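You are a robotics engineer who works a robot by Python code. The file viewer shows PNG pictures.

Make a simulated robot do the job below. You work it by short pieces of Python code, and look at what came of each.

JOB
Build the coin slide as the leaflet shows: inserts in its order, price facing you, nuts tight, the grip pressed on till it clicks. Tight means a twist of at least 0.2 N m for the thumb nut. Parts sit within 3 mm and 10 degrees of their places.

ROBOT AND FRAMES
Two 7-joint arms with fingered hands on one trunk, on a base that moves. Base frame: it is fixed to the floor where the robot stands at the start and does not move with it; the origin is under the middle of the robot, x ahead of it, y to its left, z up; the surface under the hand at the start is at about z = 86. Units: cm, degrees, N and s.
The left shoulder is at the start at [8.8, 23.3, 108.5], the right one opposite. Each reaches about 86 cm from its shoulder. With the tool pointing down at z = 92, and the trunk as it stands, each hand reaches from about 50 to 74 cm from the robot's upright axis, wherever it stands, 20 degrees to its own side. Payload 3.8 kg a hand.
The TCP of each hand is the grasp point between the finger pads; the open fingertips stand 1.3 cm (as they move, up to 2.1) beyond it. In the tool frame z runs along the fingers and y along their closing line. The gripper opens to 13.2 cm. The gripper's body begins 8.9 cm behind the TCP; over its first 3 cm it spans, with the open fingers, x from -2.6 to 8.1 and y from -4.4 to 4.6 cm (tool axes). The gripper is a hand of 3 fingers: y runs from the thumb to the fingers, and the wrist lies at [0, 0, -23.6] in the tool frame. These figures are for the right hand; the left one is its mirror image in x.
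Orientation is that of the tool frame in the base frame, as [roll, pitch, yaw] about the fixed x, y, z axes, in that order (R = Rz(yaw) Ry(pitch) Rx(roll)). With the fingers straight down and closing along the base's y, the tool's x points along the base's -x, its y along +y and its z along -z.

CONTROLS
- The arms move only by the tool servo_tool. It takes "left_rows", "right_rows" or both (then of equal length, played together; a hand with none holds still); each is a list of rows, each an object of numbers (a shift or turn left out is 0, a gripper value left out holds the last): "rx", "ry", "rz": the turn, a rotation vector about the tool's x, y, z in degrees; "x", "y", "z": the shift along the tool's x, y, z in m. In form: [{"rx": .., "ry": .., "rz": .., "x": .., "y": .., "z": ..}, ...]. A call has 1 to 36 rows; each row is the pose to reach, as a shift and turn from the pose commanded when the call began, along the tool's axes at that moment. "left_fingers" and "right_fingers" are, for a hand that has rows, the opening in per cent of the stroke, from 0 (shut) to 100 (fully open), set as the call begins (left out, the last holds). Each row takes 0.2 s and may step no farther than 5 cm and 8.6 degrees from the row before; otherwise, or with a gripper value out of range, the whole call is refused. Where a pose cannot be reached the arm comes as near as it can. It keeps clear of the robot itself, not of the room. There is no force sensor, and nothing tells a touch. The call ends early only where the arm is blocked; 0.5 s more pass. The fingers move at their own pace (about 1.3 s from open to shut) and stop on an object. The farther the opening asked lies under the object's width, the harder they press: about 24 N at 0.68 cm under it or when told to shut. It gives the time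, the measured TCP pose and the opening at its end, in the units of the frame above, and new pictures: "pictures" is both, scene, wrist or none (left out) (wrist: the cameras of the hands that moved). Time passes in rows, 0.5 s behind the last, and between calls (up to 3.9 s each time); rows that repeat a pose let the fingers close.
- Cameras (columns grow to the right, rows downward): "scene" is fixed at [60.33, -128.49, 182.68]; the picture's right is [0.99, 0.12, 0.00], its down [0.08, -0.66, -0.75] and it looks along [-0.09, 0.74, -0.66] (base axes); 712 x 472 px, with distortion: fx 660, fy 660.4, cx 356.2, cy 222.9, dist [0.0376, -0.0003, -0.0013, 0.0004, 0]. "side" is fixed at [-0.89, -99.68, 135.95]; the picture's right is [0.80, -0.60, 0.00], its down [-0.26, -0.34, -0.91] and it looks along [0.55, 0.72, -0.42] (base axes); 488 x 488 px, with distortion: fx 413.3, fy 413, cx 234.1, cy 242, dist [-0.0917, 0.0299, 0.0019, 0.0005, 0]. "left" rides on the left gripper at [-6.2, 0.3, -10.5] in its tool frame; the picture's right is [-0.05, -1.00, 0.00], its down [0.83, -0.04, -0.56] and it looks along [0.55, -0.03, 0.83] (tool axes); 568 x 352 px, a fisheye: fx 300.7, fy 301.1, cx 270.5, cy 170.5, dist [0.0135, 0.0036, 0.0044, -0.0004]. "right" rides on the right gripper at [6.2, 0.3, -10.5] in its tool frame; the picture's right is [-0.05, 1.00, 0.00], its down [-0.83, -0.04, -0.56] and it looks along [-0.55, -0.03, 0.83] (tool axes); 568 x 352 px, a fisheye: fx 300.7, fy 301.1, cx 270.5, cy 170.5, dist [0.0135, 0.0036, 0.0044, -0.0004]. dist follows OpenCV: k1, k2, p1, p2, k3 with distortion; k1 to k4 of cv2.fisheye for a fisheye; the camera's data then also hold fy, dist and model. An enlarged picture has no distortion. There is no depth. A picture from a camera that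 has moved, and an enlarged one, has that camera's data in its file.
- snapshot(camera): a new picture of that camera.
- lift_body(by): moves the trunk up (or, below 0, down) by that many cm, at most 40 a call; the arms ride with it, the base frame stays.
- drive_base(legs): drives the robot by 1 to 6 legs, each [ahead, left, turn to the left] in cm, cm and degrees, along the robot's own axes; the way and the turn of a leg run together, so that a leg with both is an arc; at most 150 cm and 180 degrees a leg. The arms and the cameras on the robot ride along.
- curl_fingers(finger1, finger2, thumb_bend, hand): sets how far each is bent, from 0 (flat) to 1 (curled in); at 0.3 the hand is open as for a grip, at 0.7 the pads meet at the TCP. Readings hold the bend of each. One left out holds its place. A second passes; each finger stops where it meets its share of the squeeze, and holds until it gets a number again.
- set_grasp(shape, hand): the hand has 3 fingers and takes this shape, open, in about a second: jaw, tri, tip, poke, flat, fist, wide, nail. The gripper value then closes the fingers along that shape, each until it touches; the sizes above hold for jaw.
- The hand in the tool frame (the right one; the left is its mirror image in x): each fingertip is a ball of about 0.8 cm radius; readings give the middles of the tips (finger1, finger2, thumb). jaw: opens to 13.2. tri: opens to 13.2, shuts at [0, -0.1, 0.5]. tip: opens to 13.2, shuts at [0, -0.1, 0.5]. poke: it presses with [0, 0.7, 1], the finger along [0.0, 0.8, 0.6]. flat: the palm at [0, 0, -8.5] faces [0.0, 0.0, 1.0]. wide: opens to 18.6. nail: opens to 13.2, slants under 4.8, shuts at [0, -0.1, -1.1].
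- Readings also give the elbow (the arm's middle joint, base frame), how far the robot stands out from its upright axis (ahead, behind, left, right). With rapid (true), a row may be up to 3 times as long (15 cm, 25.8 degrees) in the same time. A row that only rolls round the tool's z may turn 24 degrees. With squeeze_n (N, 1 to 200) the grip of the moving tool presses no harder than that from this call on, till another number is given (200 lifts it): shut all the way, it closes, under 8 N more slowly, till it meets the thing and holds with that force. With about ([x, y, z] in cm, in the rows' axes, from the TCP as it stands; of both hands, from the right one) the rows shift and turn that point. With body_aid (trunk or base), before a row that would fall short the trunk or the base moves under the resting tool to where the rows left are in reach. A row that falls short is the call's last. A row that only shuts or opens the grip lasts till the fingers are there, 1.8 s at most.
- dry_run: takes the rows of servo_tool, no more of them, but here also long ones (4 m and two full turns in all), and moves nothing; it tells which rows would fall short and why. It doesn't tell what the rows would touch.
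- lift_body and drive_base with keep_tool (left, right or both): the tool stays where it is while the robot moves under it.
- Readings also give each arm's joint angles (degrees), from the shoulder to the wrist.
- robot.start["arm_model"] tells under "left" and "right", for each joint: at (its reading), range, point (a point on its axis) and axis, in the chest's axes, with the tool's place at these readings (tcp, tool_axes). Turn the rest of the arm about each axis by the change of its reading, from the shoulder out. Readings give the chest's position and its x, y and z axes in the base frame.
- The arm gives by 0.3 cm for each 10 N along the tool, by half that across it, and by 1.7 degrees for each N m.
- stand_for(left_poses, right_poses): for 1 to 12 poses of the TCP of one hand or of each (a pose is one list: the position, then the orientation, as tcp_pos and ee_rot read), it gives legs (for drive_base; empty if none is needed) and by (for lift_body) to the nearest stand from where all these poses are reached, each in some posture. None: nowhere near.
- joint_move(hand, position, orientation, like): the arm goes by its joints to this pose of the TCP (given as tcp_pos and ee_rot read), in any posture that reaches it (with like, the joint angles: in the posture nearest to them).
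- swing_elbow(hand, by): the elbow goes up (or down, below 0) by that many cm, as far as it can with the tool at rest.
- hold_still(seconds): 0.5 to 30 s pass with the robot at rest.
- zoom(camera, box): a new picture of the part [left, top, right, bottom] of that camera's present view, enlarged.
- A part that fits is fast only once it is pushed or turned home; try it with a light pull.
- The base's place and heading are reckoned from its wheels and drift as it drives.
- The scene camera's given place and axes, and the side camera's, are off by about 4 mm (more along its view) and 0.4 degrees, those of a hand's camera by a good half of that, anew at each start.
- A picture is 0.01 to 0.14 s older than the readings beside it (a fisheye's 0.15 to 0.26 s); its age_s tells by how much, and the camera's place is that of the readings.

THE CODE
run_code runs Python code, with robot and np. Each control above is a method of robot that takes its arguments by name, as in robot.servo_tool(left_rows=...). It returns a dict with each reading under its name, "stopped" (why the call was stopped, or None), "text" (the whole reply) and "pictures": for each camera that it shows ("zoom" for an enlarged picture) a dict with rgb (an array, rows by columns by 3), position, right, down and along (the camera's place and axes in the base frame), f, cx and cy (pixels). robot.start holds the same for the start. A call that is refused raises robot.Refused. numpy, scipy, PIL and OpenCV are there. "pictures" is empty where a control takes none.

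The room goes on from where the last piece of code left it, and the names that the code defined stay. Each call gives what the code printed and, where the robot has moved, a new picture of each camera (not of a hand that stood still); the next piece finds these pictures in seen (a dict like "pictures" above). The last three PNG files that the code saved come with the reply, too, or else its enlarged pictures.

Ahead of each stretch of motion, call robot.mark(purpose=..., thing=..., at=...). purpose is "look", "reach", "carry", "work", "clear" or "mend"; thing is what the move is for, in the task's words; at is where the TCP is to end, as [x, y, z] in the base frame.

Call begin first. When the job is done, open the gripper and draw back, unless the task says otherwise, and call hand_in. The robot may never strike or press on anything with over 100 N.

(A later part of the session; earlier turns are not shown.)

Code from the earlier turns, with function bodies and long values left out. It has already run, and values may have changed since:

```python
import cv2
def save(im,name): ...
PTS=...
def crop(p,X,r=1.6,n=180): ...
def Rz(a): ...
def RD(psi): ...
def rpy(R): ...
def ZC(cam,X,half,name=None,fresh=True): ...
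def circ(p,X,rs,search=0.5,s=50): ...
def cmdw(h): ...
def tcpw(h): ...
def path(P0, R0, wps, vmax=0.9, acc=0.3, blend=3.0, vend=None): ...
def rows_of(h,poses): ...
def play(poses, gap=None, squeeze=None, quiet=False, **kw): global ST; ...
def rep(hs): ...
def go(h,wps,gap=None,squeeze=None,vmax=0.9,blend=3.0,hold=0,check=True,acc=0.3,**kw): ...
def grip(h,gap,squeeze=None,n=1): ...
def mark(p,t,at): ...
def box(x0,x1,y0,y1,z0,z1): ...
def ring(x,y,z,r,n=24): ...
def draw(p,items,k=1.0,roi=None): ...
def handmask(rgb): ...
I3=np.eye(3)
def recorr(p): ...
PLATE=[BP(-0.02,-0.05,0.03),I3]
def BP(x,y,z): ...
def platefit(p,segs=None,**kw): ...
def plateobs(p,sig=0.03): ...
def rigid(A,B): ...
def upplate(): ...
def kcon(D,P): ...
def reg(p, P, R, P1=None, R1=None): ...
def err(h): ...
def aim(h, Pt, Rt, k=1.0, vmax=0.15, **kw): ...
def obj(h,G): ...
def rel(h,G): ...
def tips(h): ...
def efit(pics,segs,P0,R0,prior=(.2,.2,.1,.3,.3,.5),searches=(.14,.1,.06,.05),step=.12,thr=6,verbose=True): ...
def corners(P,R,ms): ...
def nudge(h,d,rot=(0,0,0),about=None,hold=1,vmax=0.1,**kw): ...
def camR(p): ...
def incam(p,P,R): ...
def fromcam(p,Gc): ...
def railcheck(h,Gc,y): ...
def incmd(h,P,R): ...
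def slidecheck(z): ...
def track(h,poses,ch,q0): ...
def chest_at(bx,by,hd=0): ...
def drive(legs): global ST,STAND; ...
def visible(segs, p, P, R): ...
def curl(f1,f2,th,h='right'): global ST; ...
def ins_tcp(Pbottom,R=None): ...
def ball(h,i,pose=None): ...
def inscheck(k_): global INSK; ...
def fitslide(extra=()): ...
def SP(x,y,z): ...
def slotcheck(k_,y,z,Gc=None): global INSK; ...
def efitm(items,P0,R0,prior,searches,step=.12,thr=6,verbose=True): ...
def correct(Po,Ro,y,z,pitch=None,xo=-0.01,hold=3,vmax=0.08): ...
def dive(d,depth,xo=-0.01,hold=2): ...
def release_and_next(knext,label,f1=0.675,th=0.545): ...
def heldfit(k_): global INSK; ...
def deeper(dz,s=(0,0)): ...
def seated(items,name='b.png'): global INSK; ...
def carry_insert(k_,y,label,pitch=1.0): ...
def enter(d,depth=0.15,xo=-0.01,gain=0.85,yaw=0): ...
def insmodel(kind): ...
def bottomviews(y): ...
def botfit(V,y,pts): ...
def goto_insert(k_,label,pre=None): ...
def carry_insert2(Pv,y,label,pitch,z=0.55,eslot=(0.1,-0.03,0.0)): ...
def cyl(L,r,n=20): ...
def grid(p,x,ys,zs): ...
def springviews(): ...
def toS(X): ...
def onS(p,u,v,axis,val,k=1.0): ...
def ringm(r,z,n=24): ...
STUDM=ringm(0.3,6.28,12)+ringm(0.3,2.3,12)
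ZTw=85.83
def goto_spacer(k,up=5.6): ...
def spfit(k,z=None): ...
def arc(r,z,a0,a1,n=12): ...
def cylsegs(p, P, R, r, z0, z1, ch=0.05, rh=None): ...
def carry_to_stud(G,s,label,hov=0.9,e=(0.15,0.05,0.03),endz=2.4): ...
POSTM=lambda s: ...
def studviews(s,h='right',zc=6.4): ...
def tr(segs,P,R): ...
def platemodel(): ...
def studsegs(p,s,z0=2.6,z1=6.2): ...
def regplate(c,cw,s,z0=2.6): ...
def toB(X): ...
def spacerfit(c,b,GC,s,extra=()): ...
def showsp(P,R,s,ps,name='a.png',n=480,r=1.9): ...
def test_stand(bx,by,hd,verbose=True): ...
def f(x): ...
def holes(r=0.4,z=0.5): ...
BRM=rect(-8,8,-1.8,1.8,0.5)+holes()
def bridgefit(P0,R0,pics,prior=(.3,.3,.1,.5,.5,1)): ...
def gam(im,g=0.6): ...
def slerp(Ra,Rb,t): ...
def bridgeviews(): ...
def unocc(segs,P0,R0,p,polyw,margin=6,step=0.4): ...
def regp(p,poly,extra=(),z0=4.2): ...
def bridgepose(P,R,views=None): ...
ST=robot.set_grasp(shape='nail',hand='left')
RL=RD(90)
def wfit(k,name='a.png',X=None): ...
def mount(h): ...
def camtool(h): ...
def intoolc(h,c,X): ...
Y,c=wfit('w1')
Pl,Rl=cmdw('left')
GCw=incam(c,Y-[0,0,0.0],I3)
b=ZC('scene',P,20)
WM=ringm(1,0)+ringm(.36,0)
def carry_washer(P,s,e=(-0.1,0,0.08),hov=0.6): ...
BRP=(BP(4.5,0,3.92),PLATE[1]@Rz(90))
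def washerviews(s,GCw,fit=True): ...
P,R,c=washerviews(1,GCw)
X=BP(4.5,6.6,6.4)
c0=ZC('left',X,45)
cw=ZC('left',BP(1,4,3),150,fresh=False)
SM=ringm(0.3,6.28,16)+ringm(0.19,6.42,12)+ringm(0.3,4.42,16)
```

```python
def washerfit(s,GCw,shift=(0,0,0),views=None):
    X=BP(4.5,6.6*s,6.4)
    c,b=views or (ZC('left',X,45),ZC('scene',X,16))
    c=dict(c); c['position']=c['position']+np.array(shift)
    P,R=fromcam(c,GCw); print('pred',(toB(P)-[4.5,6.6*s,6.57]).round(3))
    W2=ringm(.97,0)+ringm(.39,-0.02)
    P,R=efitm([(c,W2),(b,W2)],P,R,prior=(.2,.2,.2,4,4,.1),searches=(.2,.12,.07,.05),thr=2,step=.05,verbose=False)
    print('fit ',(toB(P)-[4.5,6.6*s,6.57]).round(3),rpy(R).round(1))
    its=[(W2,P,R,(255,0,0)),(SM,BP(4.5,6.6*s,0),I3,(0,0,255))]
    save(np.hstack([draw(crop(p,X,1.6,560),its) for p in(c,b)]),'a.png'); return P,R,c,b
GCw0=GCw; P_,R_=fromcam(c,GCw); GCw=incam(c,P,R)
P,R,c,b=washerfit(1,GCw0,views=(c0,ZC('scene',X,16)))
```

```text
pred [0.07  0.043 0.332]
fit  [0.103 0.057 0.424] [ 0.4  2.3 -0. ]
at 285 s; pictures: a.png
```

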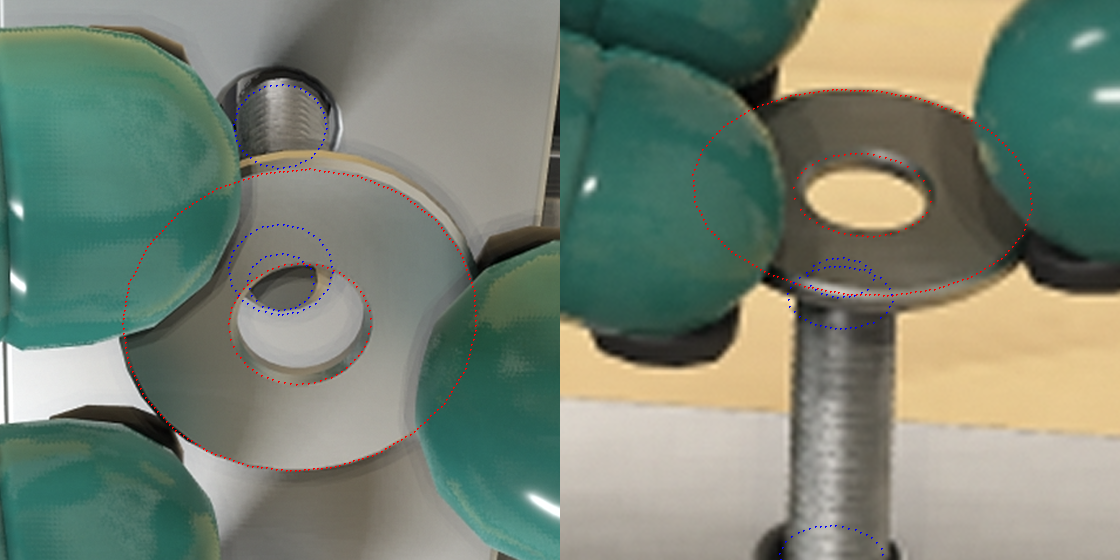

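```python
GCw=incam(c,P,R)
nudge('left',(-0.1,-0.04,-0.3),hold=3)
P,R,c,b=washerfit(1,GCw)
```

```text
t 286.1 left tcp [52.15 -8.39 93.03] err [-0.12 -0.08 -0.12] [ 0.   0.  -0.2] gap 0.86 tips [[-1.22, 1.07, -1.14], [1.16, 1.07, -1.14], [0.03, -1.54, -1.1]] q [128, 46, -81, 108, -74, 85, 84]
pred [-0.106 -0.161  0.096]
fit  [-0.105 -0.141  0.129] [1.1 3.  0.1]
at 286 s; pictures: scene, left, side, a.png
```

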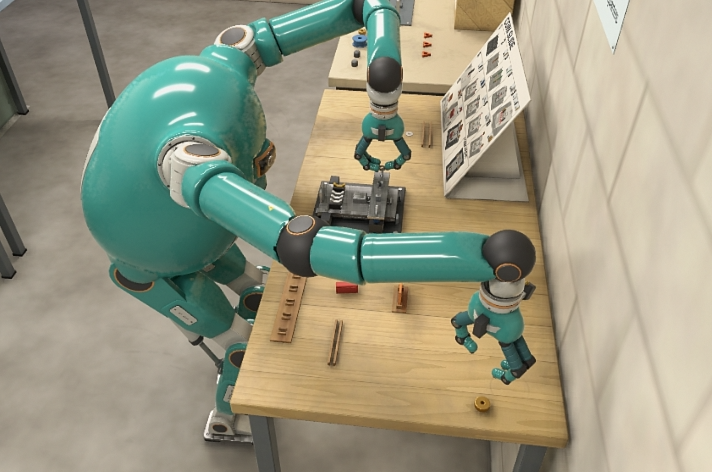

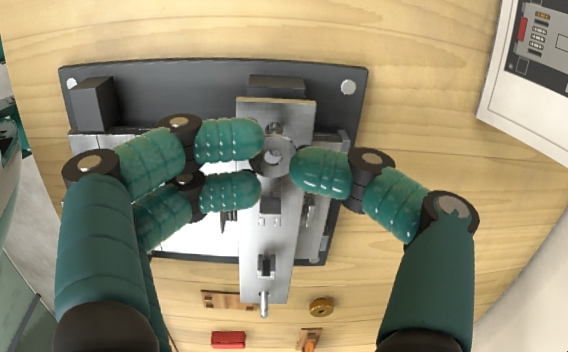

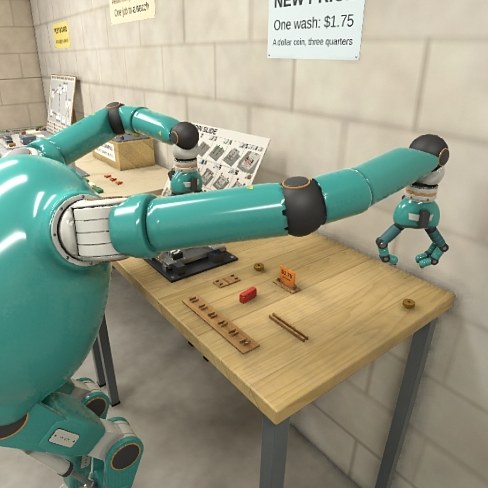

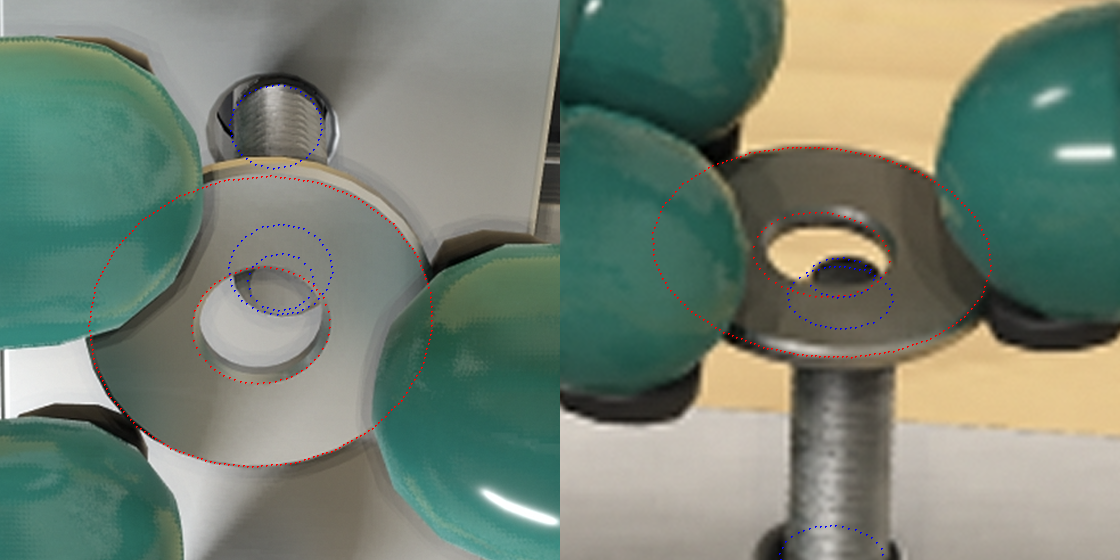

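```python
Pl,Rl=cmdw('left')
ps=[(Pl+np.array(s),Rl) for s in ((0.08,0.1,0.02),(0.08,0.1,0),(0.08,0.1,-0.1),(0.08,0.1,-0.22))]
play({'left':ps+[ps[-1]]*3})
P,R,c,b=washerfit(1,GCw)
```

```text
t 287.6 left tcp [52.16 -8.33 92.99] err [-0.19 -0.12  0.06] [ 0.   0.  -0.2] gap 0.86 tips [[-1.22, 1.07, -1.14], [1.16, 1.07, -1.14], [0.03, -1.54, -1.1]] q [128, 46, -81, 108, -74, 85, 84]
pred [-0.006 -0.086 -0.064]
fit  [-0.002 -0.054 -0.008] [ 1.2  4.5 -0. ]
at 288 s; pictures: scene, side, a.png
```

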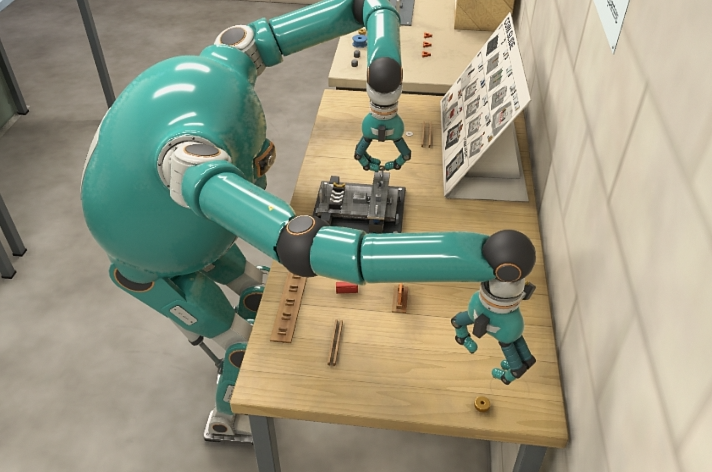

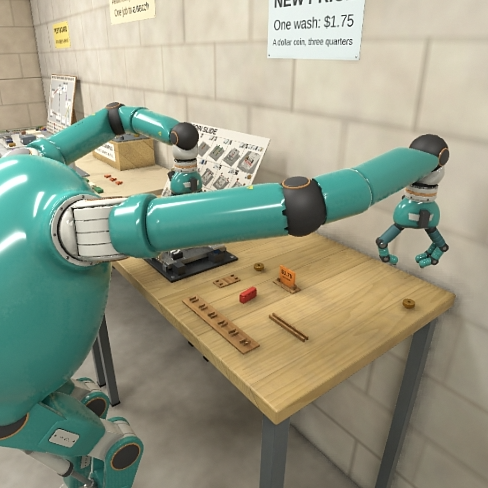

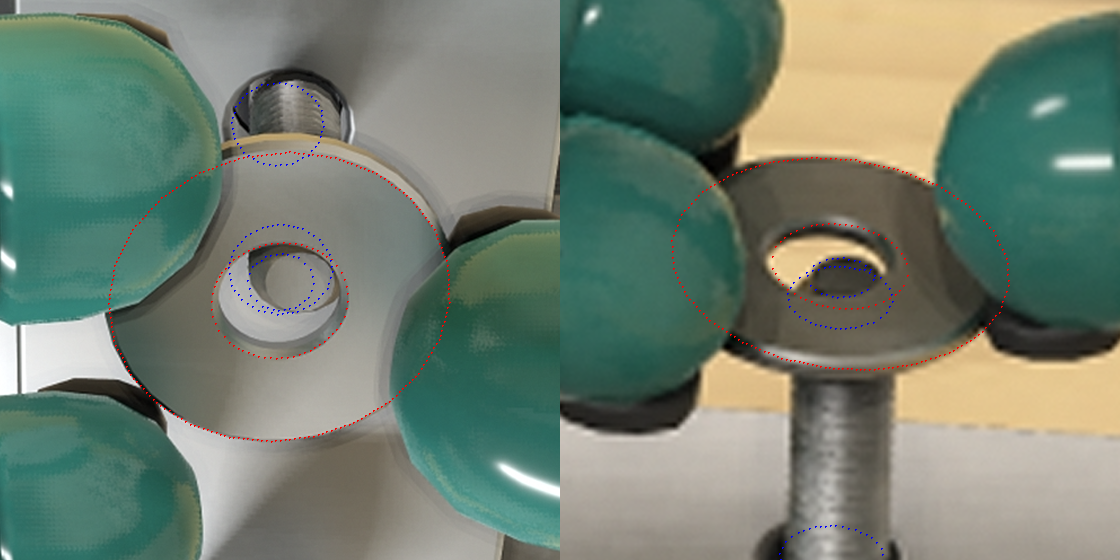

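```python
Pl,Rl=cmdw('left')
ps=[(Pl+np.array(s),Rl) for s in ((0.06,0.04,-0.06),(0.07,0.04,-0.2),(0.07,0.04,-0.4),(0.07,0.04,-0.65))]
play({'left':ps+[ps[-1]]*2})
P,R,c,b=washerfit(1,GCw)
```

```text
t 288.9 left tcp [52.27 -8.23 92.3 ] err [-0.15 -0.06  0.02] [ 0.   0.  -0.2] gap 0.82 tips [[-1.23, 1.14, -1.1], [1.17, 1.18, -1.02], [0.03, -1.54, -1.1]] q [128, 46, -82, 108, -75, 85, 84]
pred [ 0.113 -0.106 -0.552]
fit  [ 0.087 -0.082 -0.56 ] [2.6 3.2 0.1]
at 289 s; pictures: scene, left, side, a.png
```

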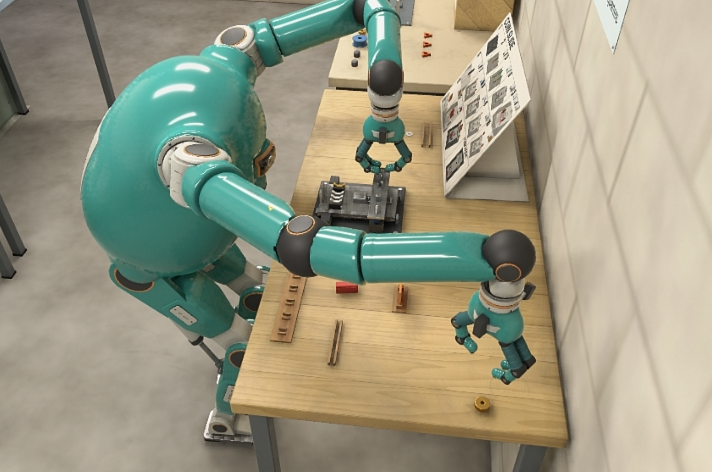

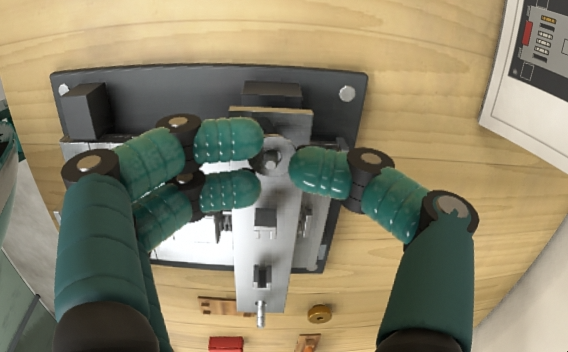

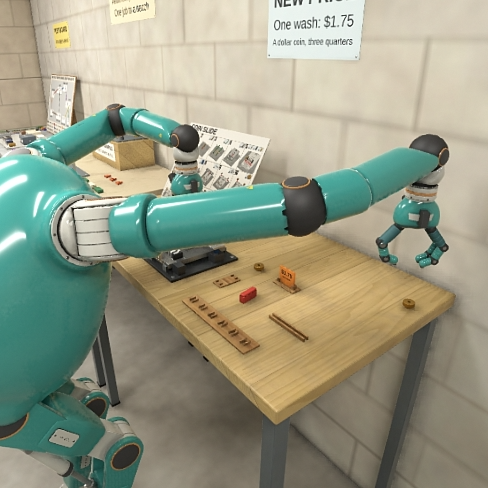

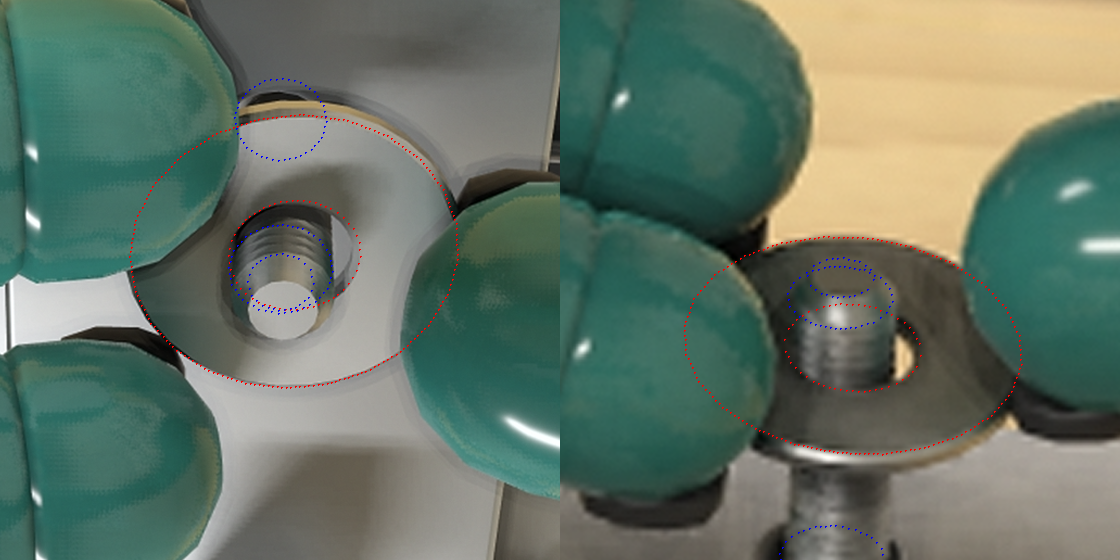

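```python
Pl,Rl=cmdw('left')
go('left',[(Pl+[-0.05,0,-1.15],Rl)],vmax=0.1,check=False)
Pl,Rl=cmdw('left'); mark('clear','washer',Pl+[0,0,3.5])
grip('left',2.6,n=2)
b=ZC('scene',BP(4.5,6.6,4.6),20); save(b['rgb'],'b.png')
Pw=np.array([PTS['w2'][0],PTS['w2'][1],ZTw]); mark('reach','washer',Pw)
go('left',[(Pl+[0,0,3.4],Rl,0.35),(Pl+[1,7,4],Rl),(Pw+[0,-2,5],RL),(Pw+[0.2,0,1.5],RL,0.35)],blend=1.5,hold=2,acc=0.3)
Y,c=wfit('w2'); t_=intoolc('left',c,Y); print(t_.round(2))
b=ZC('scene',BP(4.5,6.6,4.6),20); save(b['rgb'],'b.png')
```

```text
t 289.9 left tcp [52.22 -8.3  91.11] err [-0.15 -0.13 -0.02] [ 0.   0.  -0.2] gap 0.81 tips [[-1.23, 1.14, -1.1], [1.17, 1.18, -1.02], [0.03, -1.54, -1.1]] q [127, 46, -82, 108, -76, 84, 84]
t 291.5 left tcp [52.22 -8.3  91.12] err [-0.15 -0.13 -0.01] [ 0.   0.  -0.2] gap 2.48 tips [[-1.17, 2.03, -1.03], [1.2, 2.17, -1.09], [-0.02, -2.2, -1.1]] q [127, 46, -82, 108, -76, 84, 84]
t 294.6 left tcp [57.3  16.94 87.44] err [-0.23 -0.04  0.11] [ 0.   0.  -0.2] gap 2.48 tips [[-1.17, 2.03, -1.03], [1.2, 2.17, -1.09], [-0.02, -2.2, -1.1]] q [114, 80, -84, 109, -80, 82, 49]
seen [ 0.07 -0.08  0.  ] in tool [ 0.04 -0.1   1.48] vs cmd [-0.13 -0.08 -1.37]
[-0.    0.05  1.4 ]
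at 295 s; pictures: scene, left, side, a.png, b.png
```

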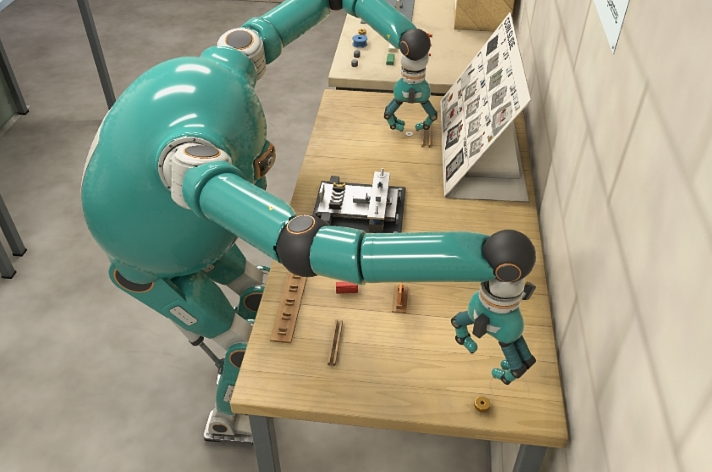

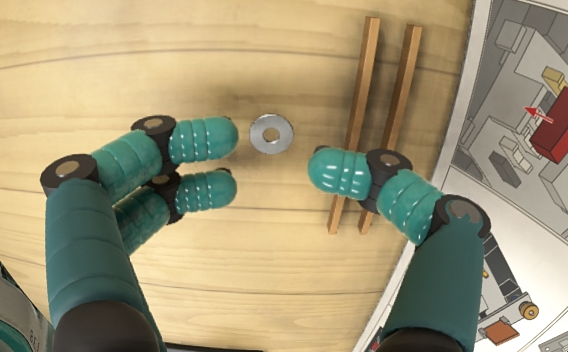

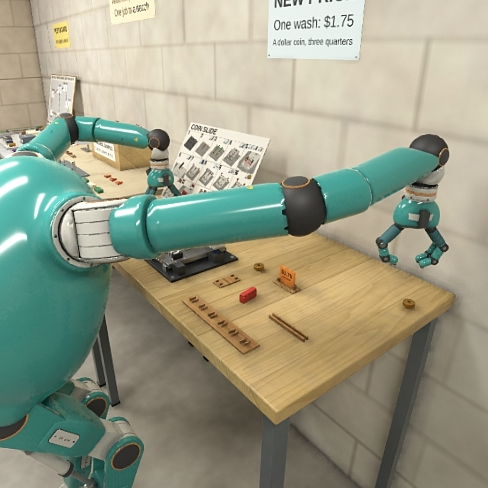

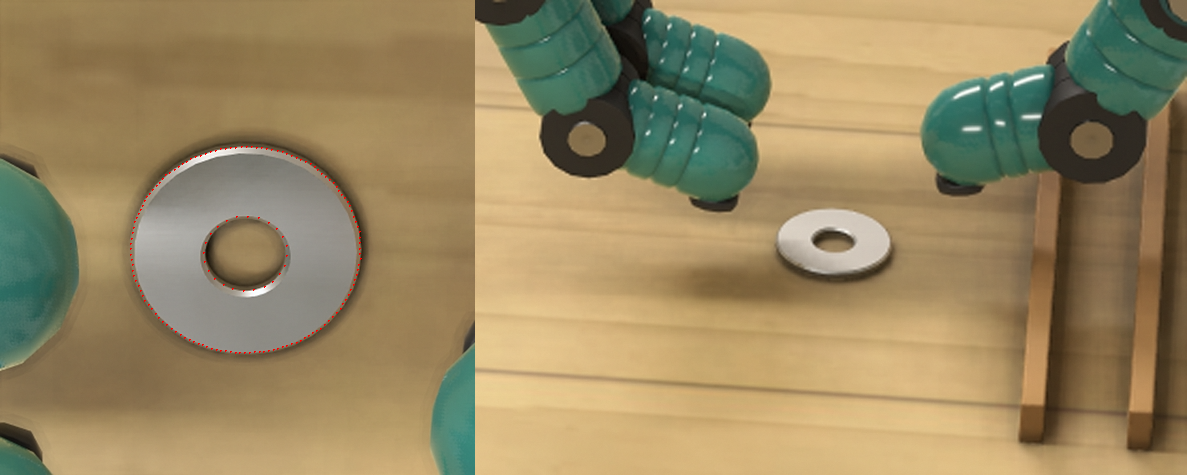

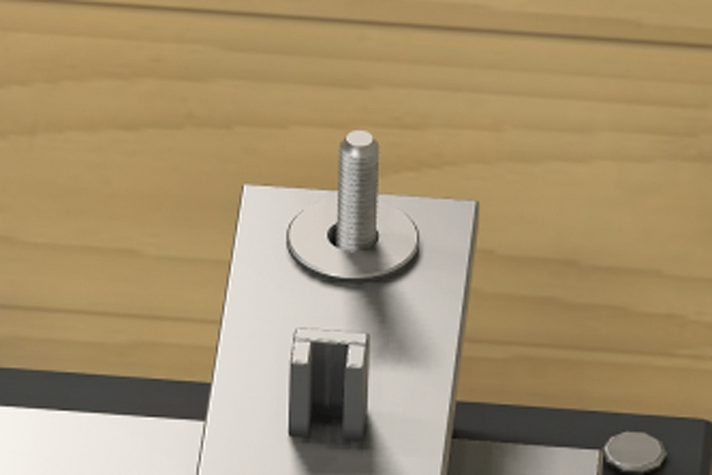

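```python
Pl,Rl=cmdw('left'); R2=RD(160)
Wc=Pl+Rl@[t_[0],t_[1],0]   # washer centre in command terms
Pd=Wc-R2@[0,0.05,0]; Pd[2]=ZTw+0.7
go('left',[(np.array([Pd[0],Pd[1],Pl[2]-0.1]),RD(150)),(Pd,R2)],blend=1.5,hold=2,vmax=0.95,acc=0.4)
Y,c=wfit('w2'); t_=intoolc('left',c,Y); print(t_.round(2))
```

```text
t 297.5 left tcp [57.33 16.83 86.56] err [-0.16 -0.2   0.03] [ 0.1 -0.1 -0.1] gap 2.48 tips [[-1.17, 2.03, -1.03], [1.2, 2.17, -1.09], [-0.02, -2.2, -1.1]] q [114, 80, -87, 109, -81, 80, 119]
seen [ 0.2  -0.03  0.  ] in tool [ 0.14 -0.18  0.6 ] vs cmd [ 0.03 -0.08 -0.57]
[ 0.16 -0.1   0.5 ]
at 298 s; pictures: scene, left, side, a.png
```

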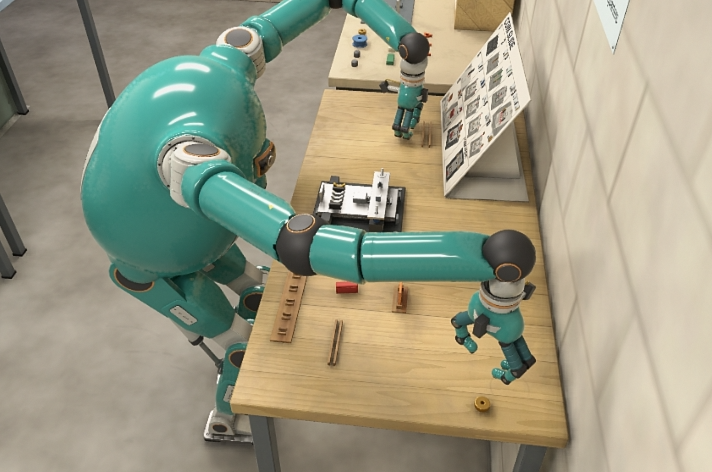

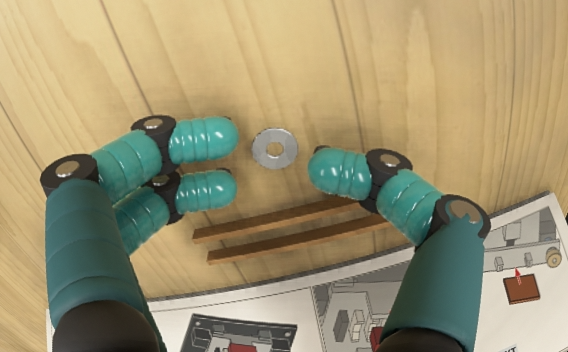

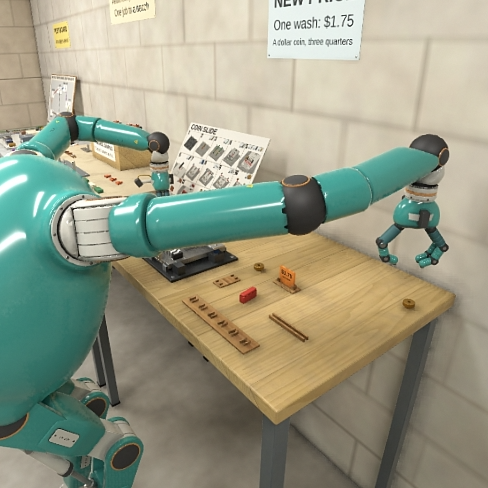

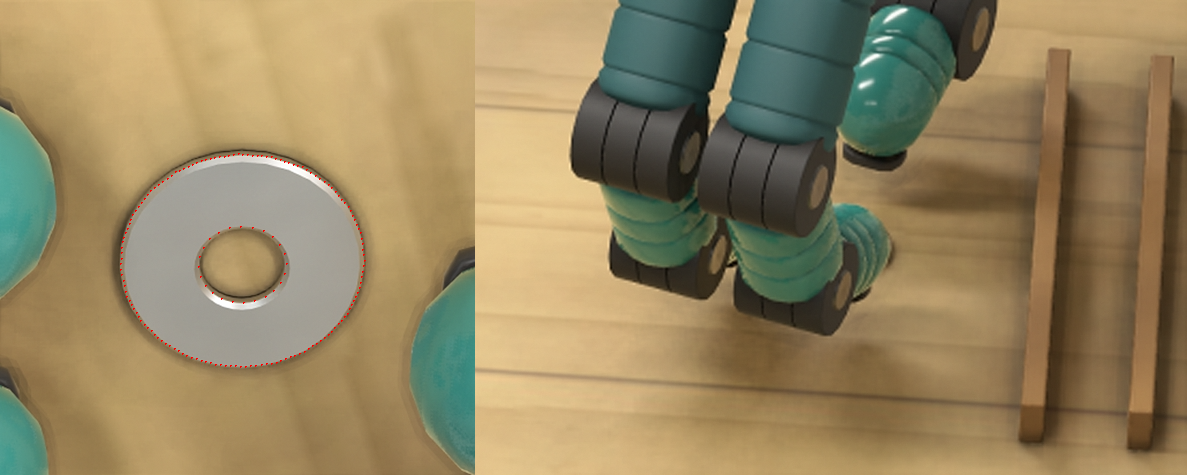

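```python
Pl,Rl=cmdw('left'); s=Rl@[0.14,-0.12,0]; Pd=np.array([Pl[0]+s[0],Pl[1]+s[1],ZTw-0.38])
play({'left':[(Pd+[0,0,z],Rl) for z in (0.75,0.4,0.15,0,0)]})
grip('left',0,squeeze=5,n=6)
Y,c=wfit('w2'); print(intoolc('left',c,Y).round(2))
```

```text
t 298.8 left tcp [57.57 17.25 85.76] err [-0.09  0.15  0.31] [ 0.2 -0.2 -0.1] gap 2.61 tips [[-1.17, 2.03, -1.03], [1.2, 2.17, -1.09], [0.01, -2.13, -1.23]] q [114, 79, -87, 108, -81, 79, 118]
t 300.3 left tcp [57.57 17.21 85.74] err [-0.09  0.11  0.29] [ 0.1 -0.  -0.3] gap 1.12 tips [[-1.2, 1.28, -1.08], [1.17, 1.25, -1.14], [-0.01, -1.59, -1.24]] q [114, 79, -87, 108, -81, 79, 118]
seen [ 0.23 -0.03  0.  ] in tool [ 0.07  0.24 -0.22] vs cmd [-0.11 -0.14  0.51]
[ 0.16  0.03 -0.29]
at 300 s; pictures: scene, left, side, a.png
```

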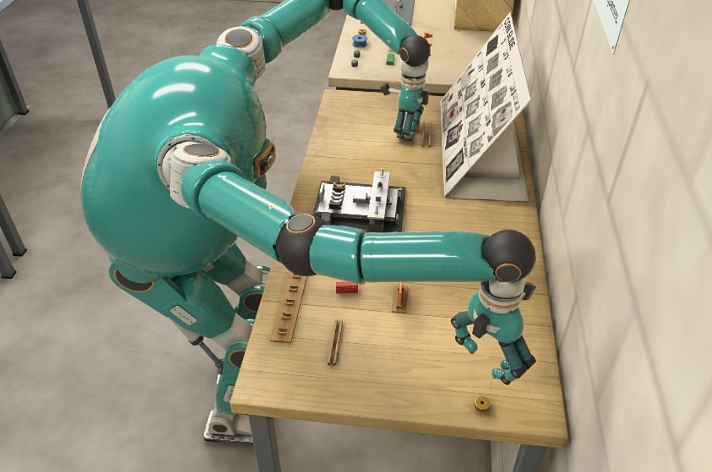

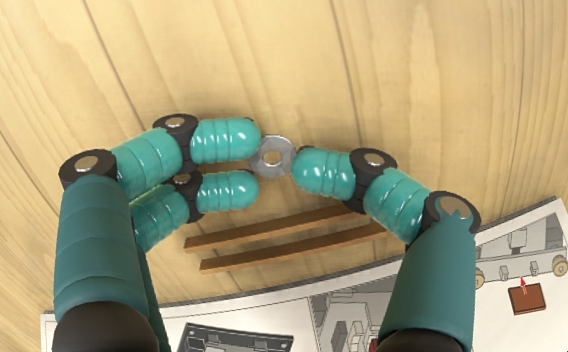

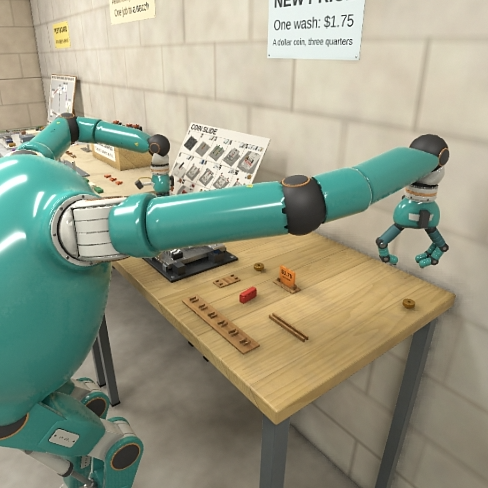

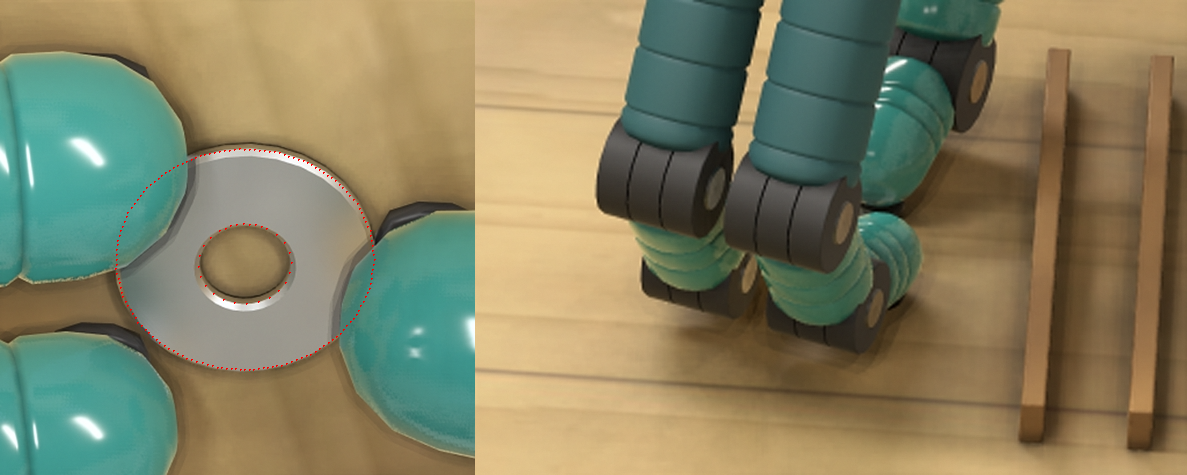

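```python
Pl,Rl=cmdw('left'); mark('carry','washer',BP(4.5,-6.6,4.6))
GCw=incam(c,Y,I3)
play({'left':[(Pl+[0,0,z],Rl) for z in (0.0,0.4,1.2,2.0,2.0)]})
c=ZC('left',tcpw('left')[0],45); P,R=fromcam(c,GCw); Y2,vis=circ(c,P,[0.36,1.0],0.6); print((Y2-P).round(2))
save(draw(c,[(WM,P,R,(255,0,0))]),'b.png')
if np.linalg.norm(Y2-P)<0.25 and 0.6<ST['left_finger_gap']<1.15:
    GCw=incam(c,Y2,I3); t_=np.array([0.1,0.0,-0.33]); Pl,Rl=cmdw('left'); Pt=BP(4.5,-6.6,6.42+0.15+0.45)-RL@t_-np.array([-0.06,0.03,0.0])
    go('left',[(Pl+[-0.3,-0.6,2.2],Rl,0.3),([Pt[0]+1,-1.0,95.6],RD(115)),([Pt[0],Pt[1]+3,95.3],RL),(Pt+[0,0,1.3],RL,0.45),(Pt,RL,0.2)],blend=1.5,hold=3,vmax=0.75,acc=0.25)
    P,R,c,b=washerfit(-1,GCw)
```

```text
t 301.7 left tcp [57.59 16.93 87.57] err [-0.07 -0.17  0.12] [ 0.1 -0.  -0.3] gap 1.02 tips [[-1.2, 1.28, -1.08], [1.17, 1.25, -1.14], [-0.01, -1.59, -1.24]] q [115, 79, -86, 108, -80, 81, 118]
[-0.02 -0.    0.  ]
t 305.9 left tcp [ 52.09 -21.66  93.14] err [-0.2  -0.14 -0.18] [0.1 0.  0.1] gap 0.98 tips [[-1.17, 1.21, -1.09], [1.28, 1.23, -1.14], [-0.03, -1.59, -1.15]] q [132, 23, -79, 86, -74, 87, 87]
pred [-0.144 -0.277  0.185]
fit  [-0.025 -0.21   0.358] [ -2.    2.8 -69.5]
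at 306 s; pictures: scene, left, side, b.png, a.png
```

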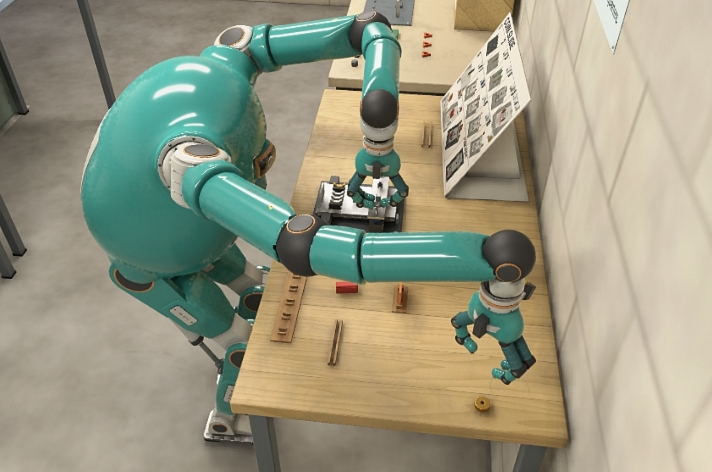

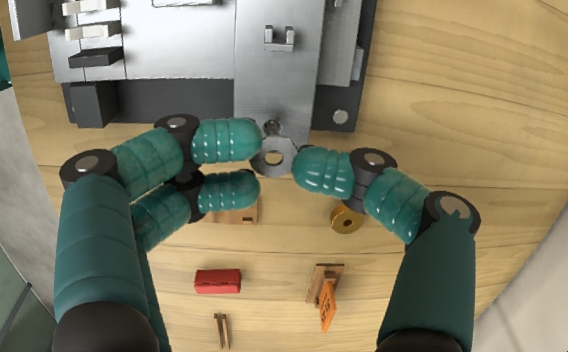

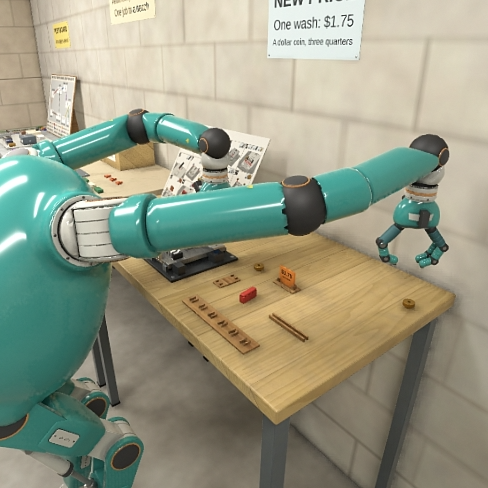

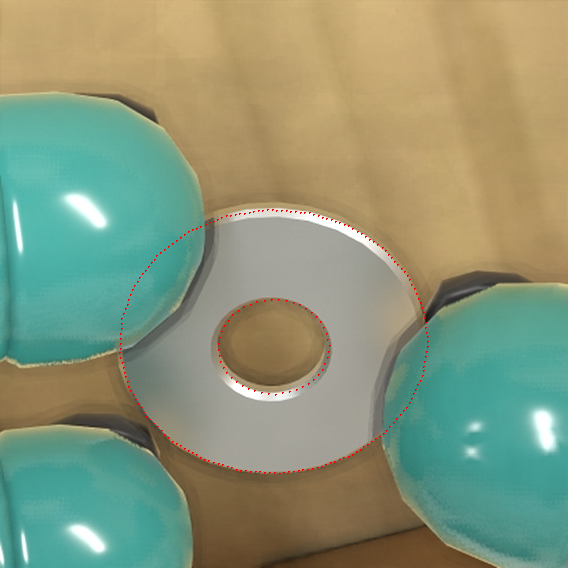

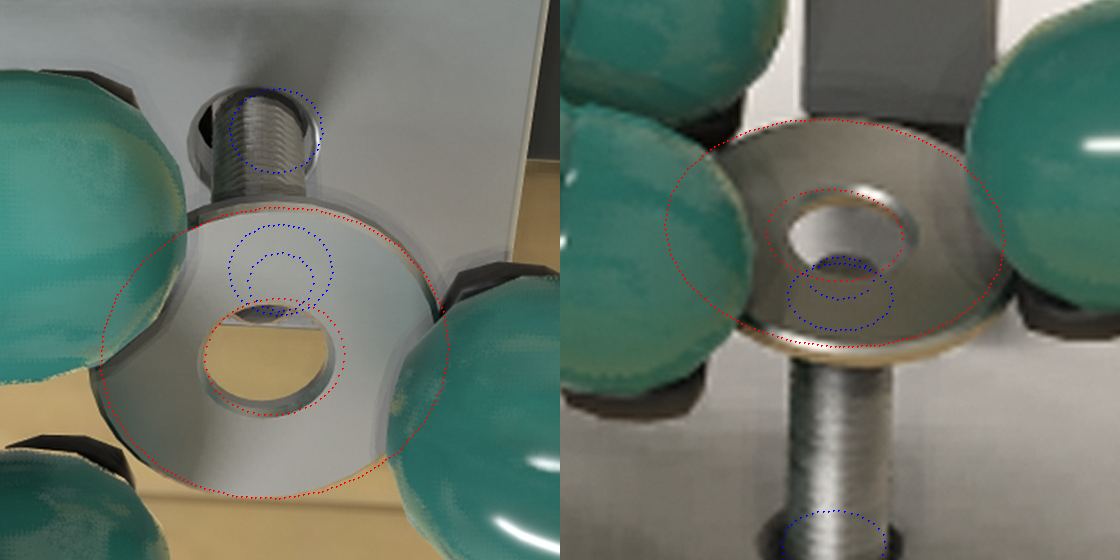

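```python
P,R,c,b=washerfit(-1,GCw,shift=(0.12,0.04,0),views=(c,b)); GCw=incam(c,P,R)
d=toB(P)-[4.5,-6.6,6.57]
nudge('left',(-d[0]*0.8,-d[1]*0.85,-(d[2]-0.1)),hold=3)
P,R,c,b=washerfit(-1,GCw)
```

```text
pred [-0.024 -0.237  0.185]
fit  [ 0.058 -0.182  0.355] [ -3.2   3.  -69.5]
t 307.1 left tcp [ 52.09 -21.48  92.96] err [-0.16 -0.11 -0.1 ] [0.1 0.  0.2] gap 0.97 tips [[-1.17, 1.21, -1.09], [1.28, 1.23, -1.14], [-0.03, -1.59, -1.15]] q [132, 23, -80, 87, -74, 87, 88]
pred [-0.029  0.04   0.13 ]
fit  [-0.026  0.05   0.144] [ -4.5   3.4 -69.7]
at 307 s; pictures: scene, side, a.png
```

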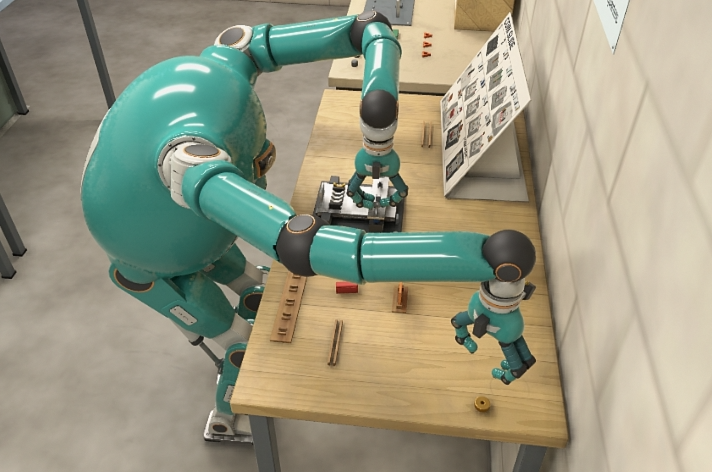

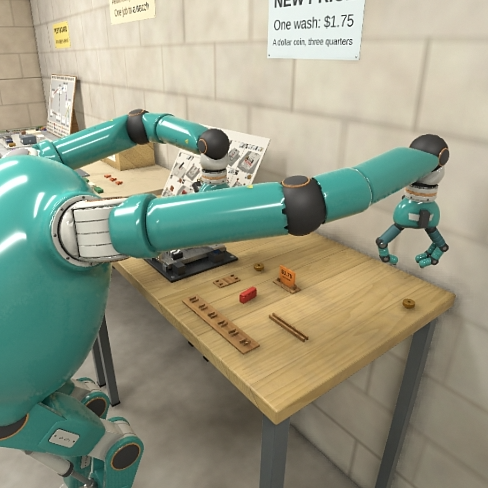

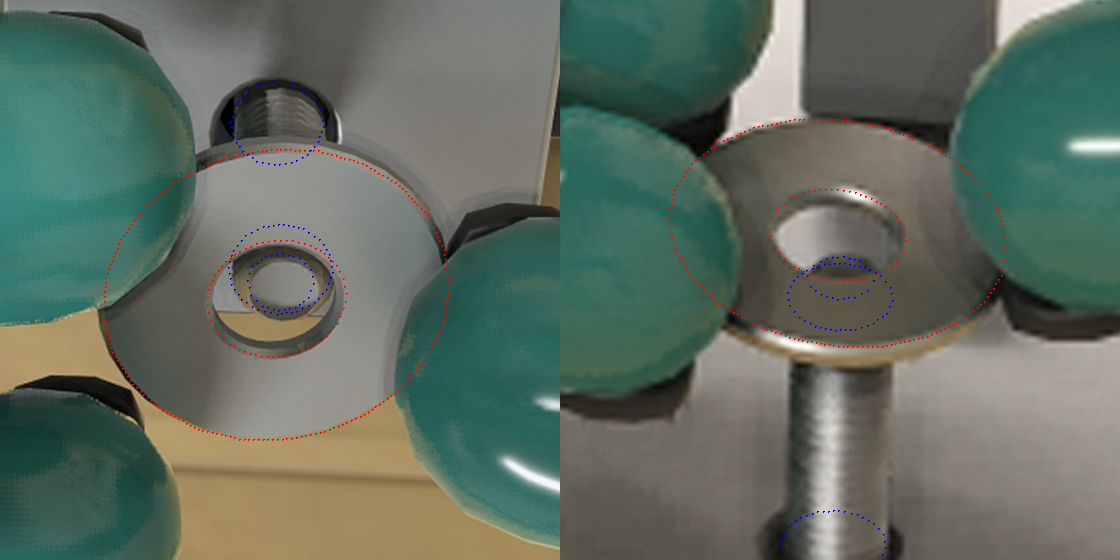

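```python
Pl,Rl=cmdw('left')
ps=[(Pl+np.array([0.02,-0.03,z]),Rl) for z in (-0.1,-0.22,-0.36,-0.55,-0.8)]
play({'left':ps+[ps[-1]]*2})
P,R,c,b=washerfit(-1,GCw)
```

```text
t 308.7 left tcp [ 52.25 -21.58  92.28] err [-0.02 -0.18  0.02] [ 0.1 -0.  -0.2] gap 0.97 tips [[-1.17, 1.21, -1.09], [1.28, 1.23, -1.14], [-0.03, -1.59, -1.15]] q [131, 23, -80, 87, -75, 87, 87]
pred [-0.142 -0.039 -0.678]
fit  [-0.166 -0.026 -0.677] [ -4.7   1.7 -70.1]
at 309 s; pictures: scene, left, side, a.png
```

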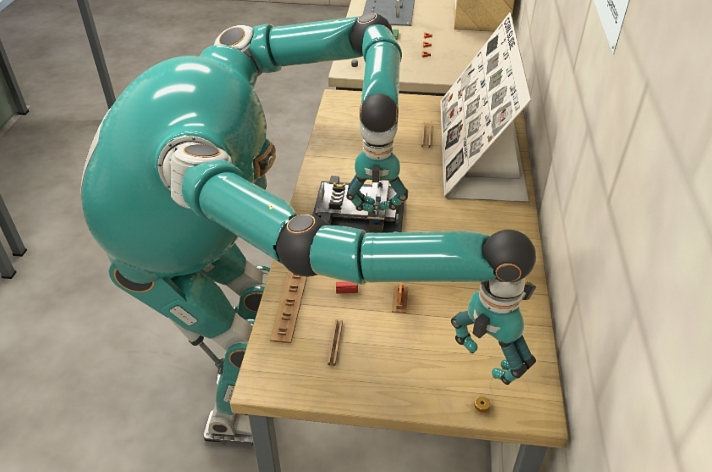

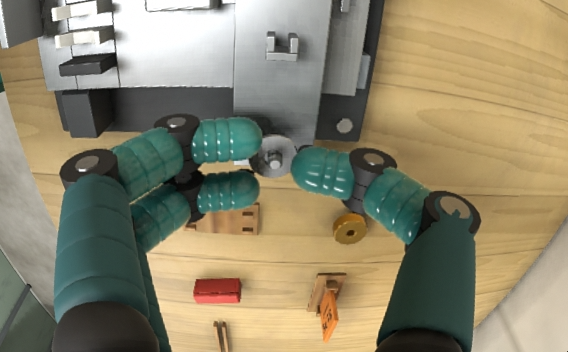

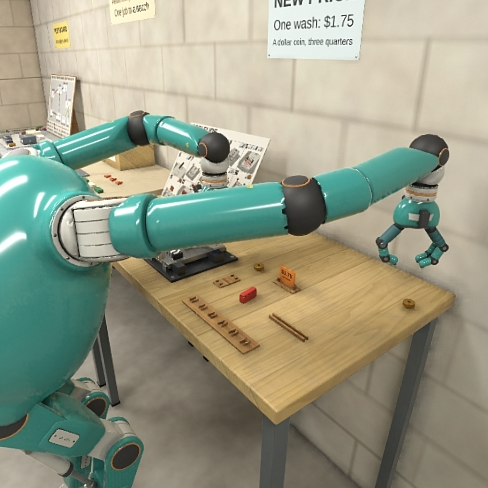

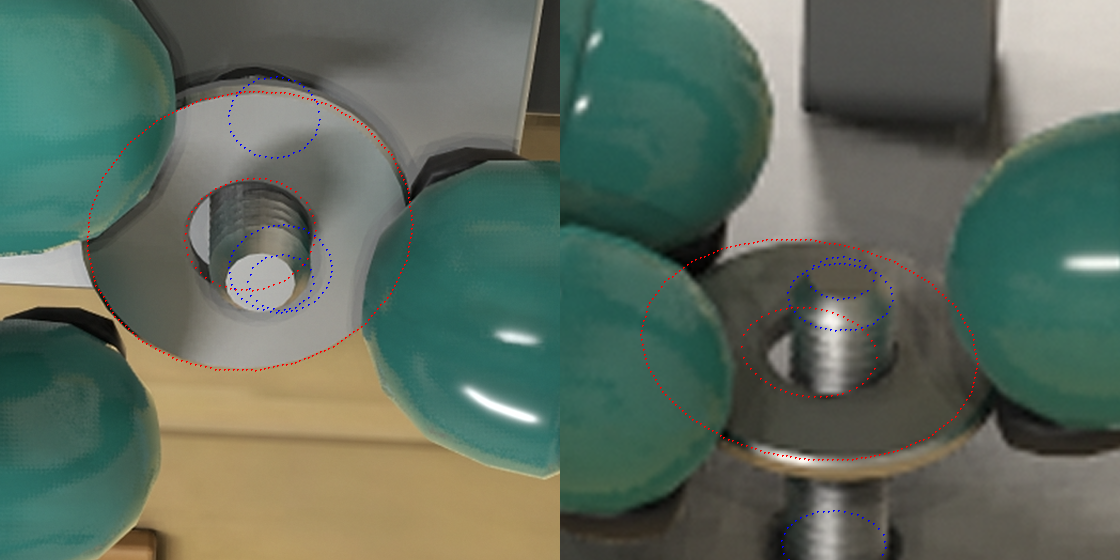

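```python
Pl,Rl=cmdw('left')
go('left',[(Pl+[0.03,0,-1.1],Rl)],vmax=0.1,check=False)
Pl,Rl=cmdw('left'); mark('clear','washer',[50.5,7.5,96])
grip('left',2.6,n=2)
ST=robot.set_grasp(shape='jaw',hand='right')
pl=path(Pl,Rl,[(Pl+[0,0,4.0],Rl,0.35),(Pl+[-0.3,6,4.9],Rl),([50.5,7.5,96],RL)],blend=1.5,acc=0.3)
Pc,Rc=cmdw('right'); Rn=RD(230); Pg=np.array([PTS['n2'][0],PTS['n2'][1],ZTw+1.72])-Rn@[0,0.19,0]-[0.2,0,0.2]
mark('reach','thumb nut',Pg)
pr=path(Pc,Rc,[(Pg+[0,0,4.5],Rn),(Pg+[0,0,1.8],Rn,0.3)],blend=2,vmax=0.18,acc=0.1); print(len(pl),len(pr))
print(robot.dry_run(right_rows=rows_of('right',pr+[(Pg,Rn)]))['text'][:100])
play({'left':pl+[pl[-1]],'right':pr},{'left':4.6,'right':3.6})
def nutfit(k,name='a.png'):
    X=PTS[k].copy(); c=ZC('right',X,55); Y,vis=circ(c,X,[0.3,1.25],0.6); print('seen',(Y-X).round(2),'in tool',intoolc('right',c,Y).round(2))
    a=ZC('side',X,13)
    save(np.hstack([draw(c,[(ringm(1.3,0)+ringm(.3,0),Y,I3,(255,0,0))],488/568),a['rgb']]),name); return Y,c
Y,c=nutfit('n2')
l=ZC('left',BP(4.5,0,5),70); save(l['rgb'],'b.png')
```

```text
t 309.5 left tcp [ 52.13 -21.56  91.14] err [-0.17 -0.16 -0.02] [ 0.1 -0.  -0.3] gap 0.97 tips [[-1.17, 1.21, -1.09], [1.28, 1.23, -1.14], [-0.03, -1.59, -1.15]] q [130, 23, -81, 88, -76, 86, 88]
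t 311.1 left tcp [ 52.12 -21.55  91.13] err [-0.18 -0.15 -0.03] [ 0.1 -0.  -0.2] gap 2.32 tips [[-1.19, 2.11, -1.01], [1.2, 2.1, -1.2], [-0.07, -2.32, -1.1]] q [130, 23, -81, 88, -76, 86, 88]
12 10
every row is in reach
right fingertips at the last pose, as now bent (base frame): [[80.7, -66.7, 87
t 315.0 left tcp [50.36  7.54 96.02] err [-0.14  0.04  0.02] [ 0.1 -0.  -0.3] gap 4.69 tips [[-1.24, 3.1, -0.95], [1.14, 3.06, -0.99], [0.01, -3.34, -1.07]] q [124, 75, -75, 122, -70, 91, 70]
t 315.0 right tcp [ 73.87 -63.24  89.25] err [0.36 0.09 0.1 ] [-0.   0.1  0.1] gap 3.52 tips [[1.21, 2.49, 0.47], [-1.16, 2.65, 0.53], [-0.01, -2.77, 0.39]] q [102, 75, -68, 39, -88, 94, -148]
seen [0.05 0.   0.  ] in tool [-0.21  0.11  1.9 ]
at 315 s; pictures: scene, right, left, side, a.png, b.png
```

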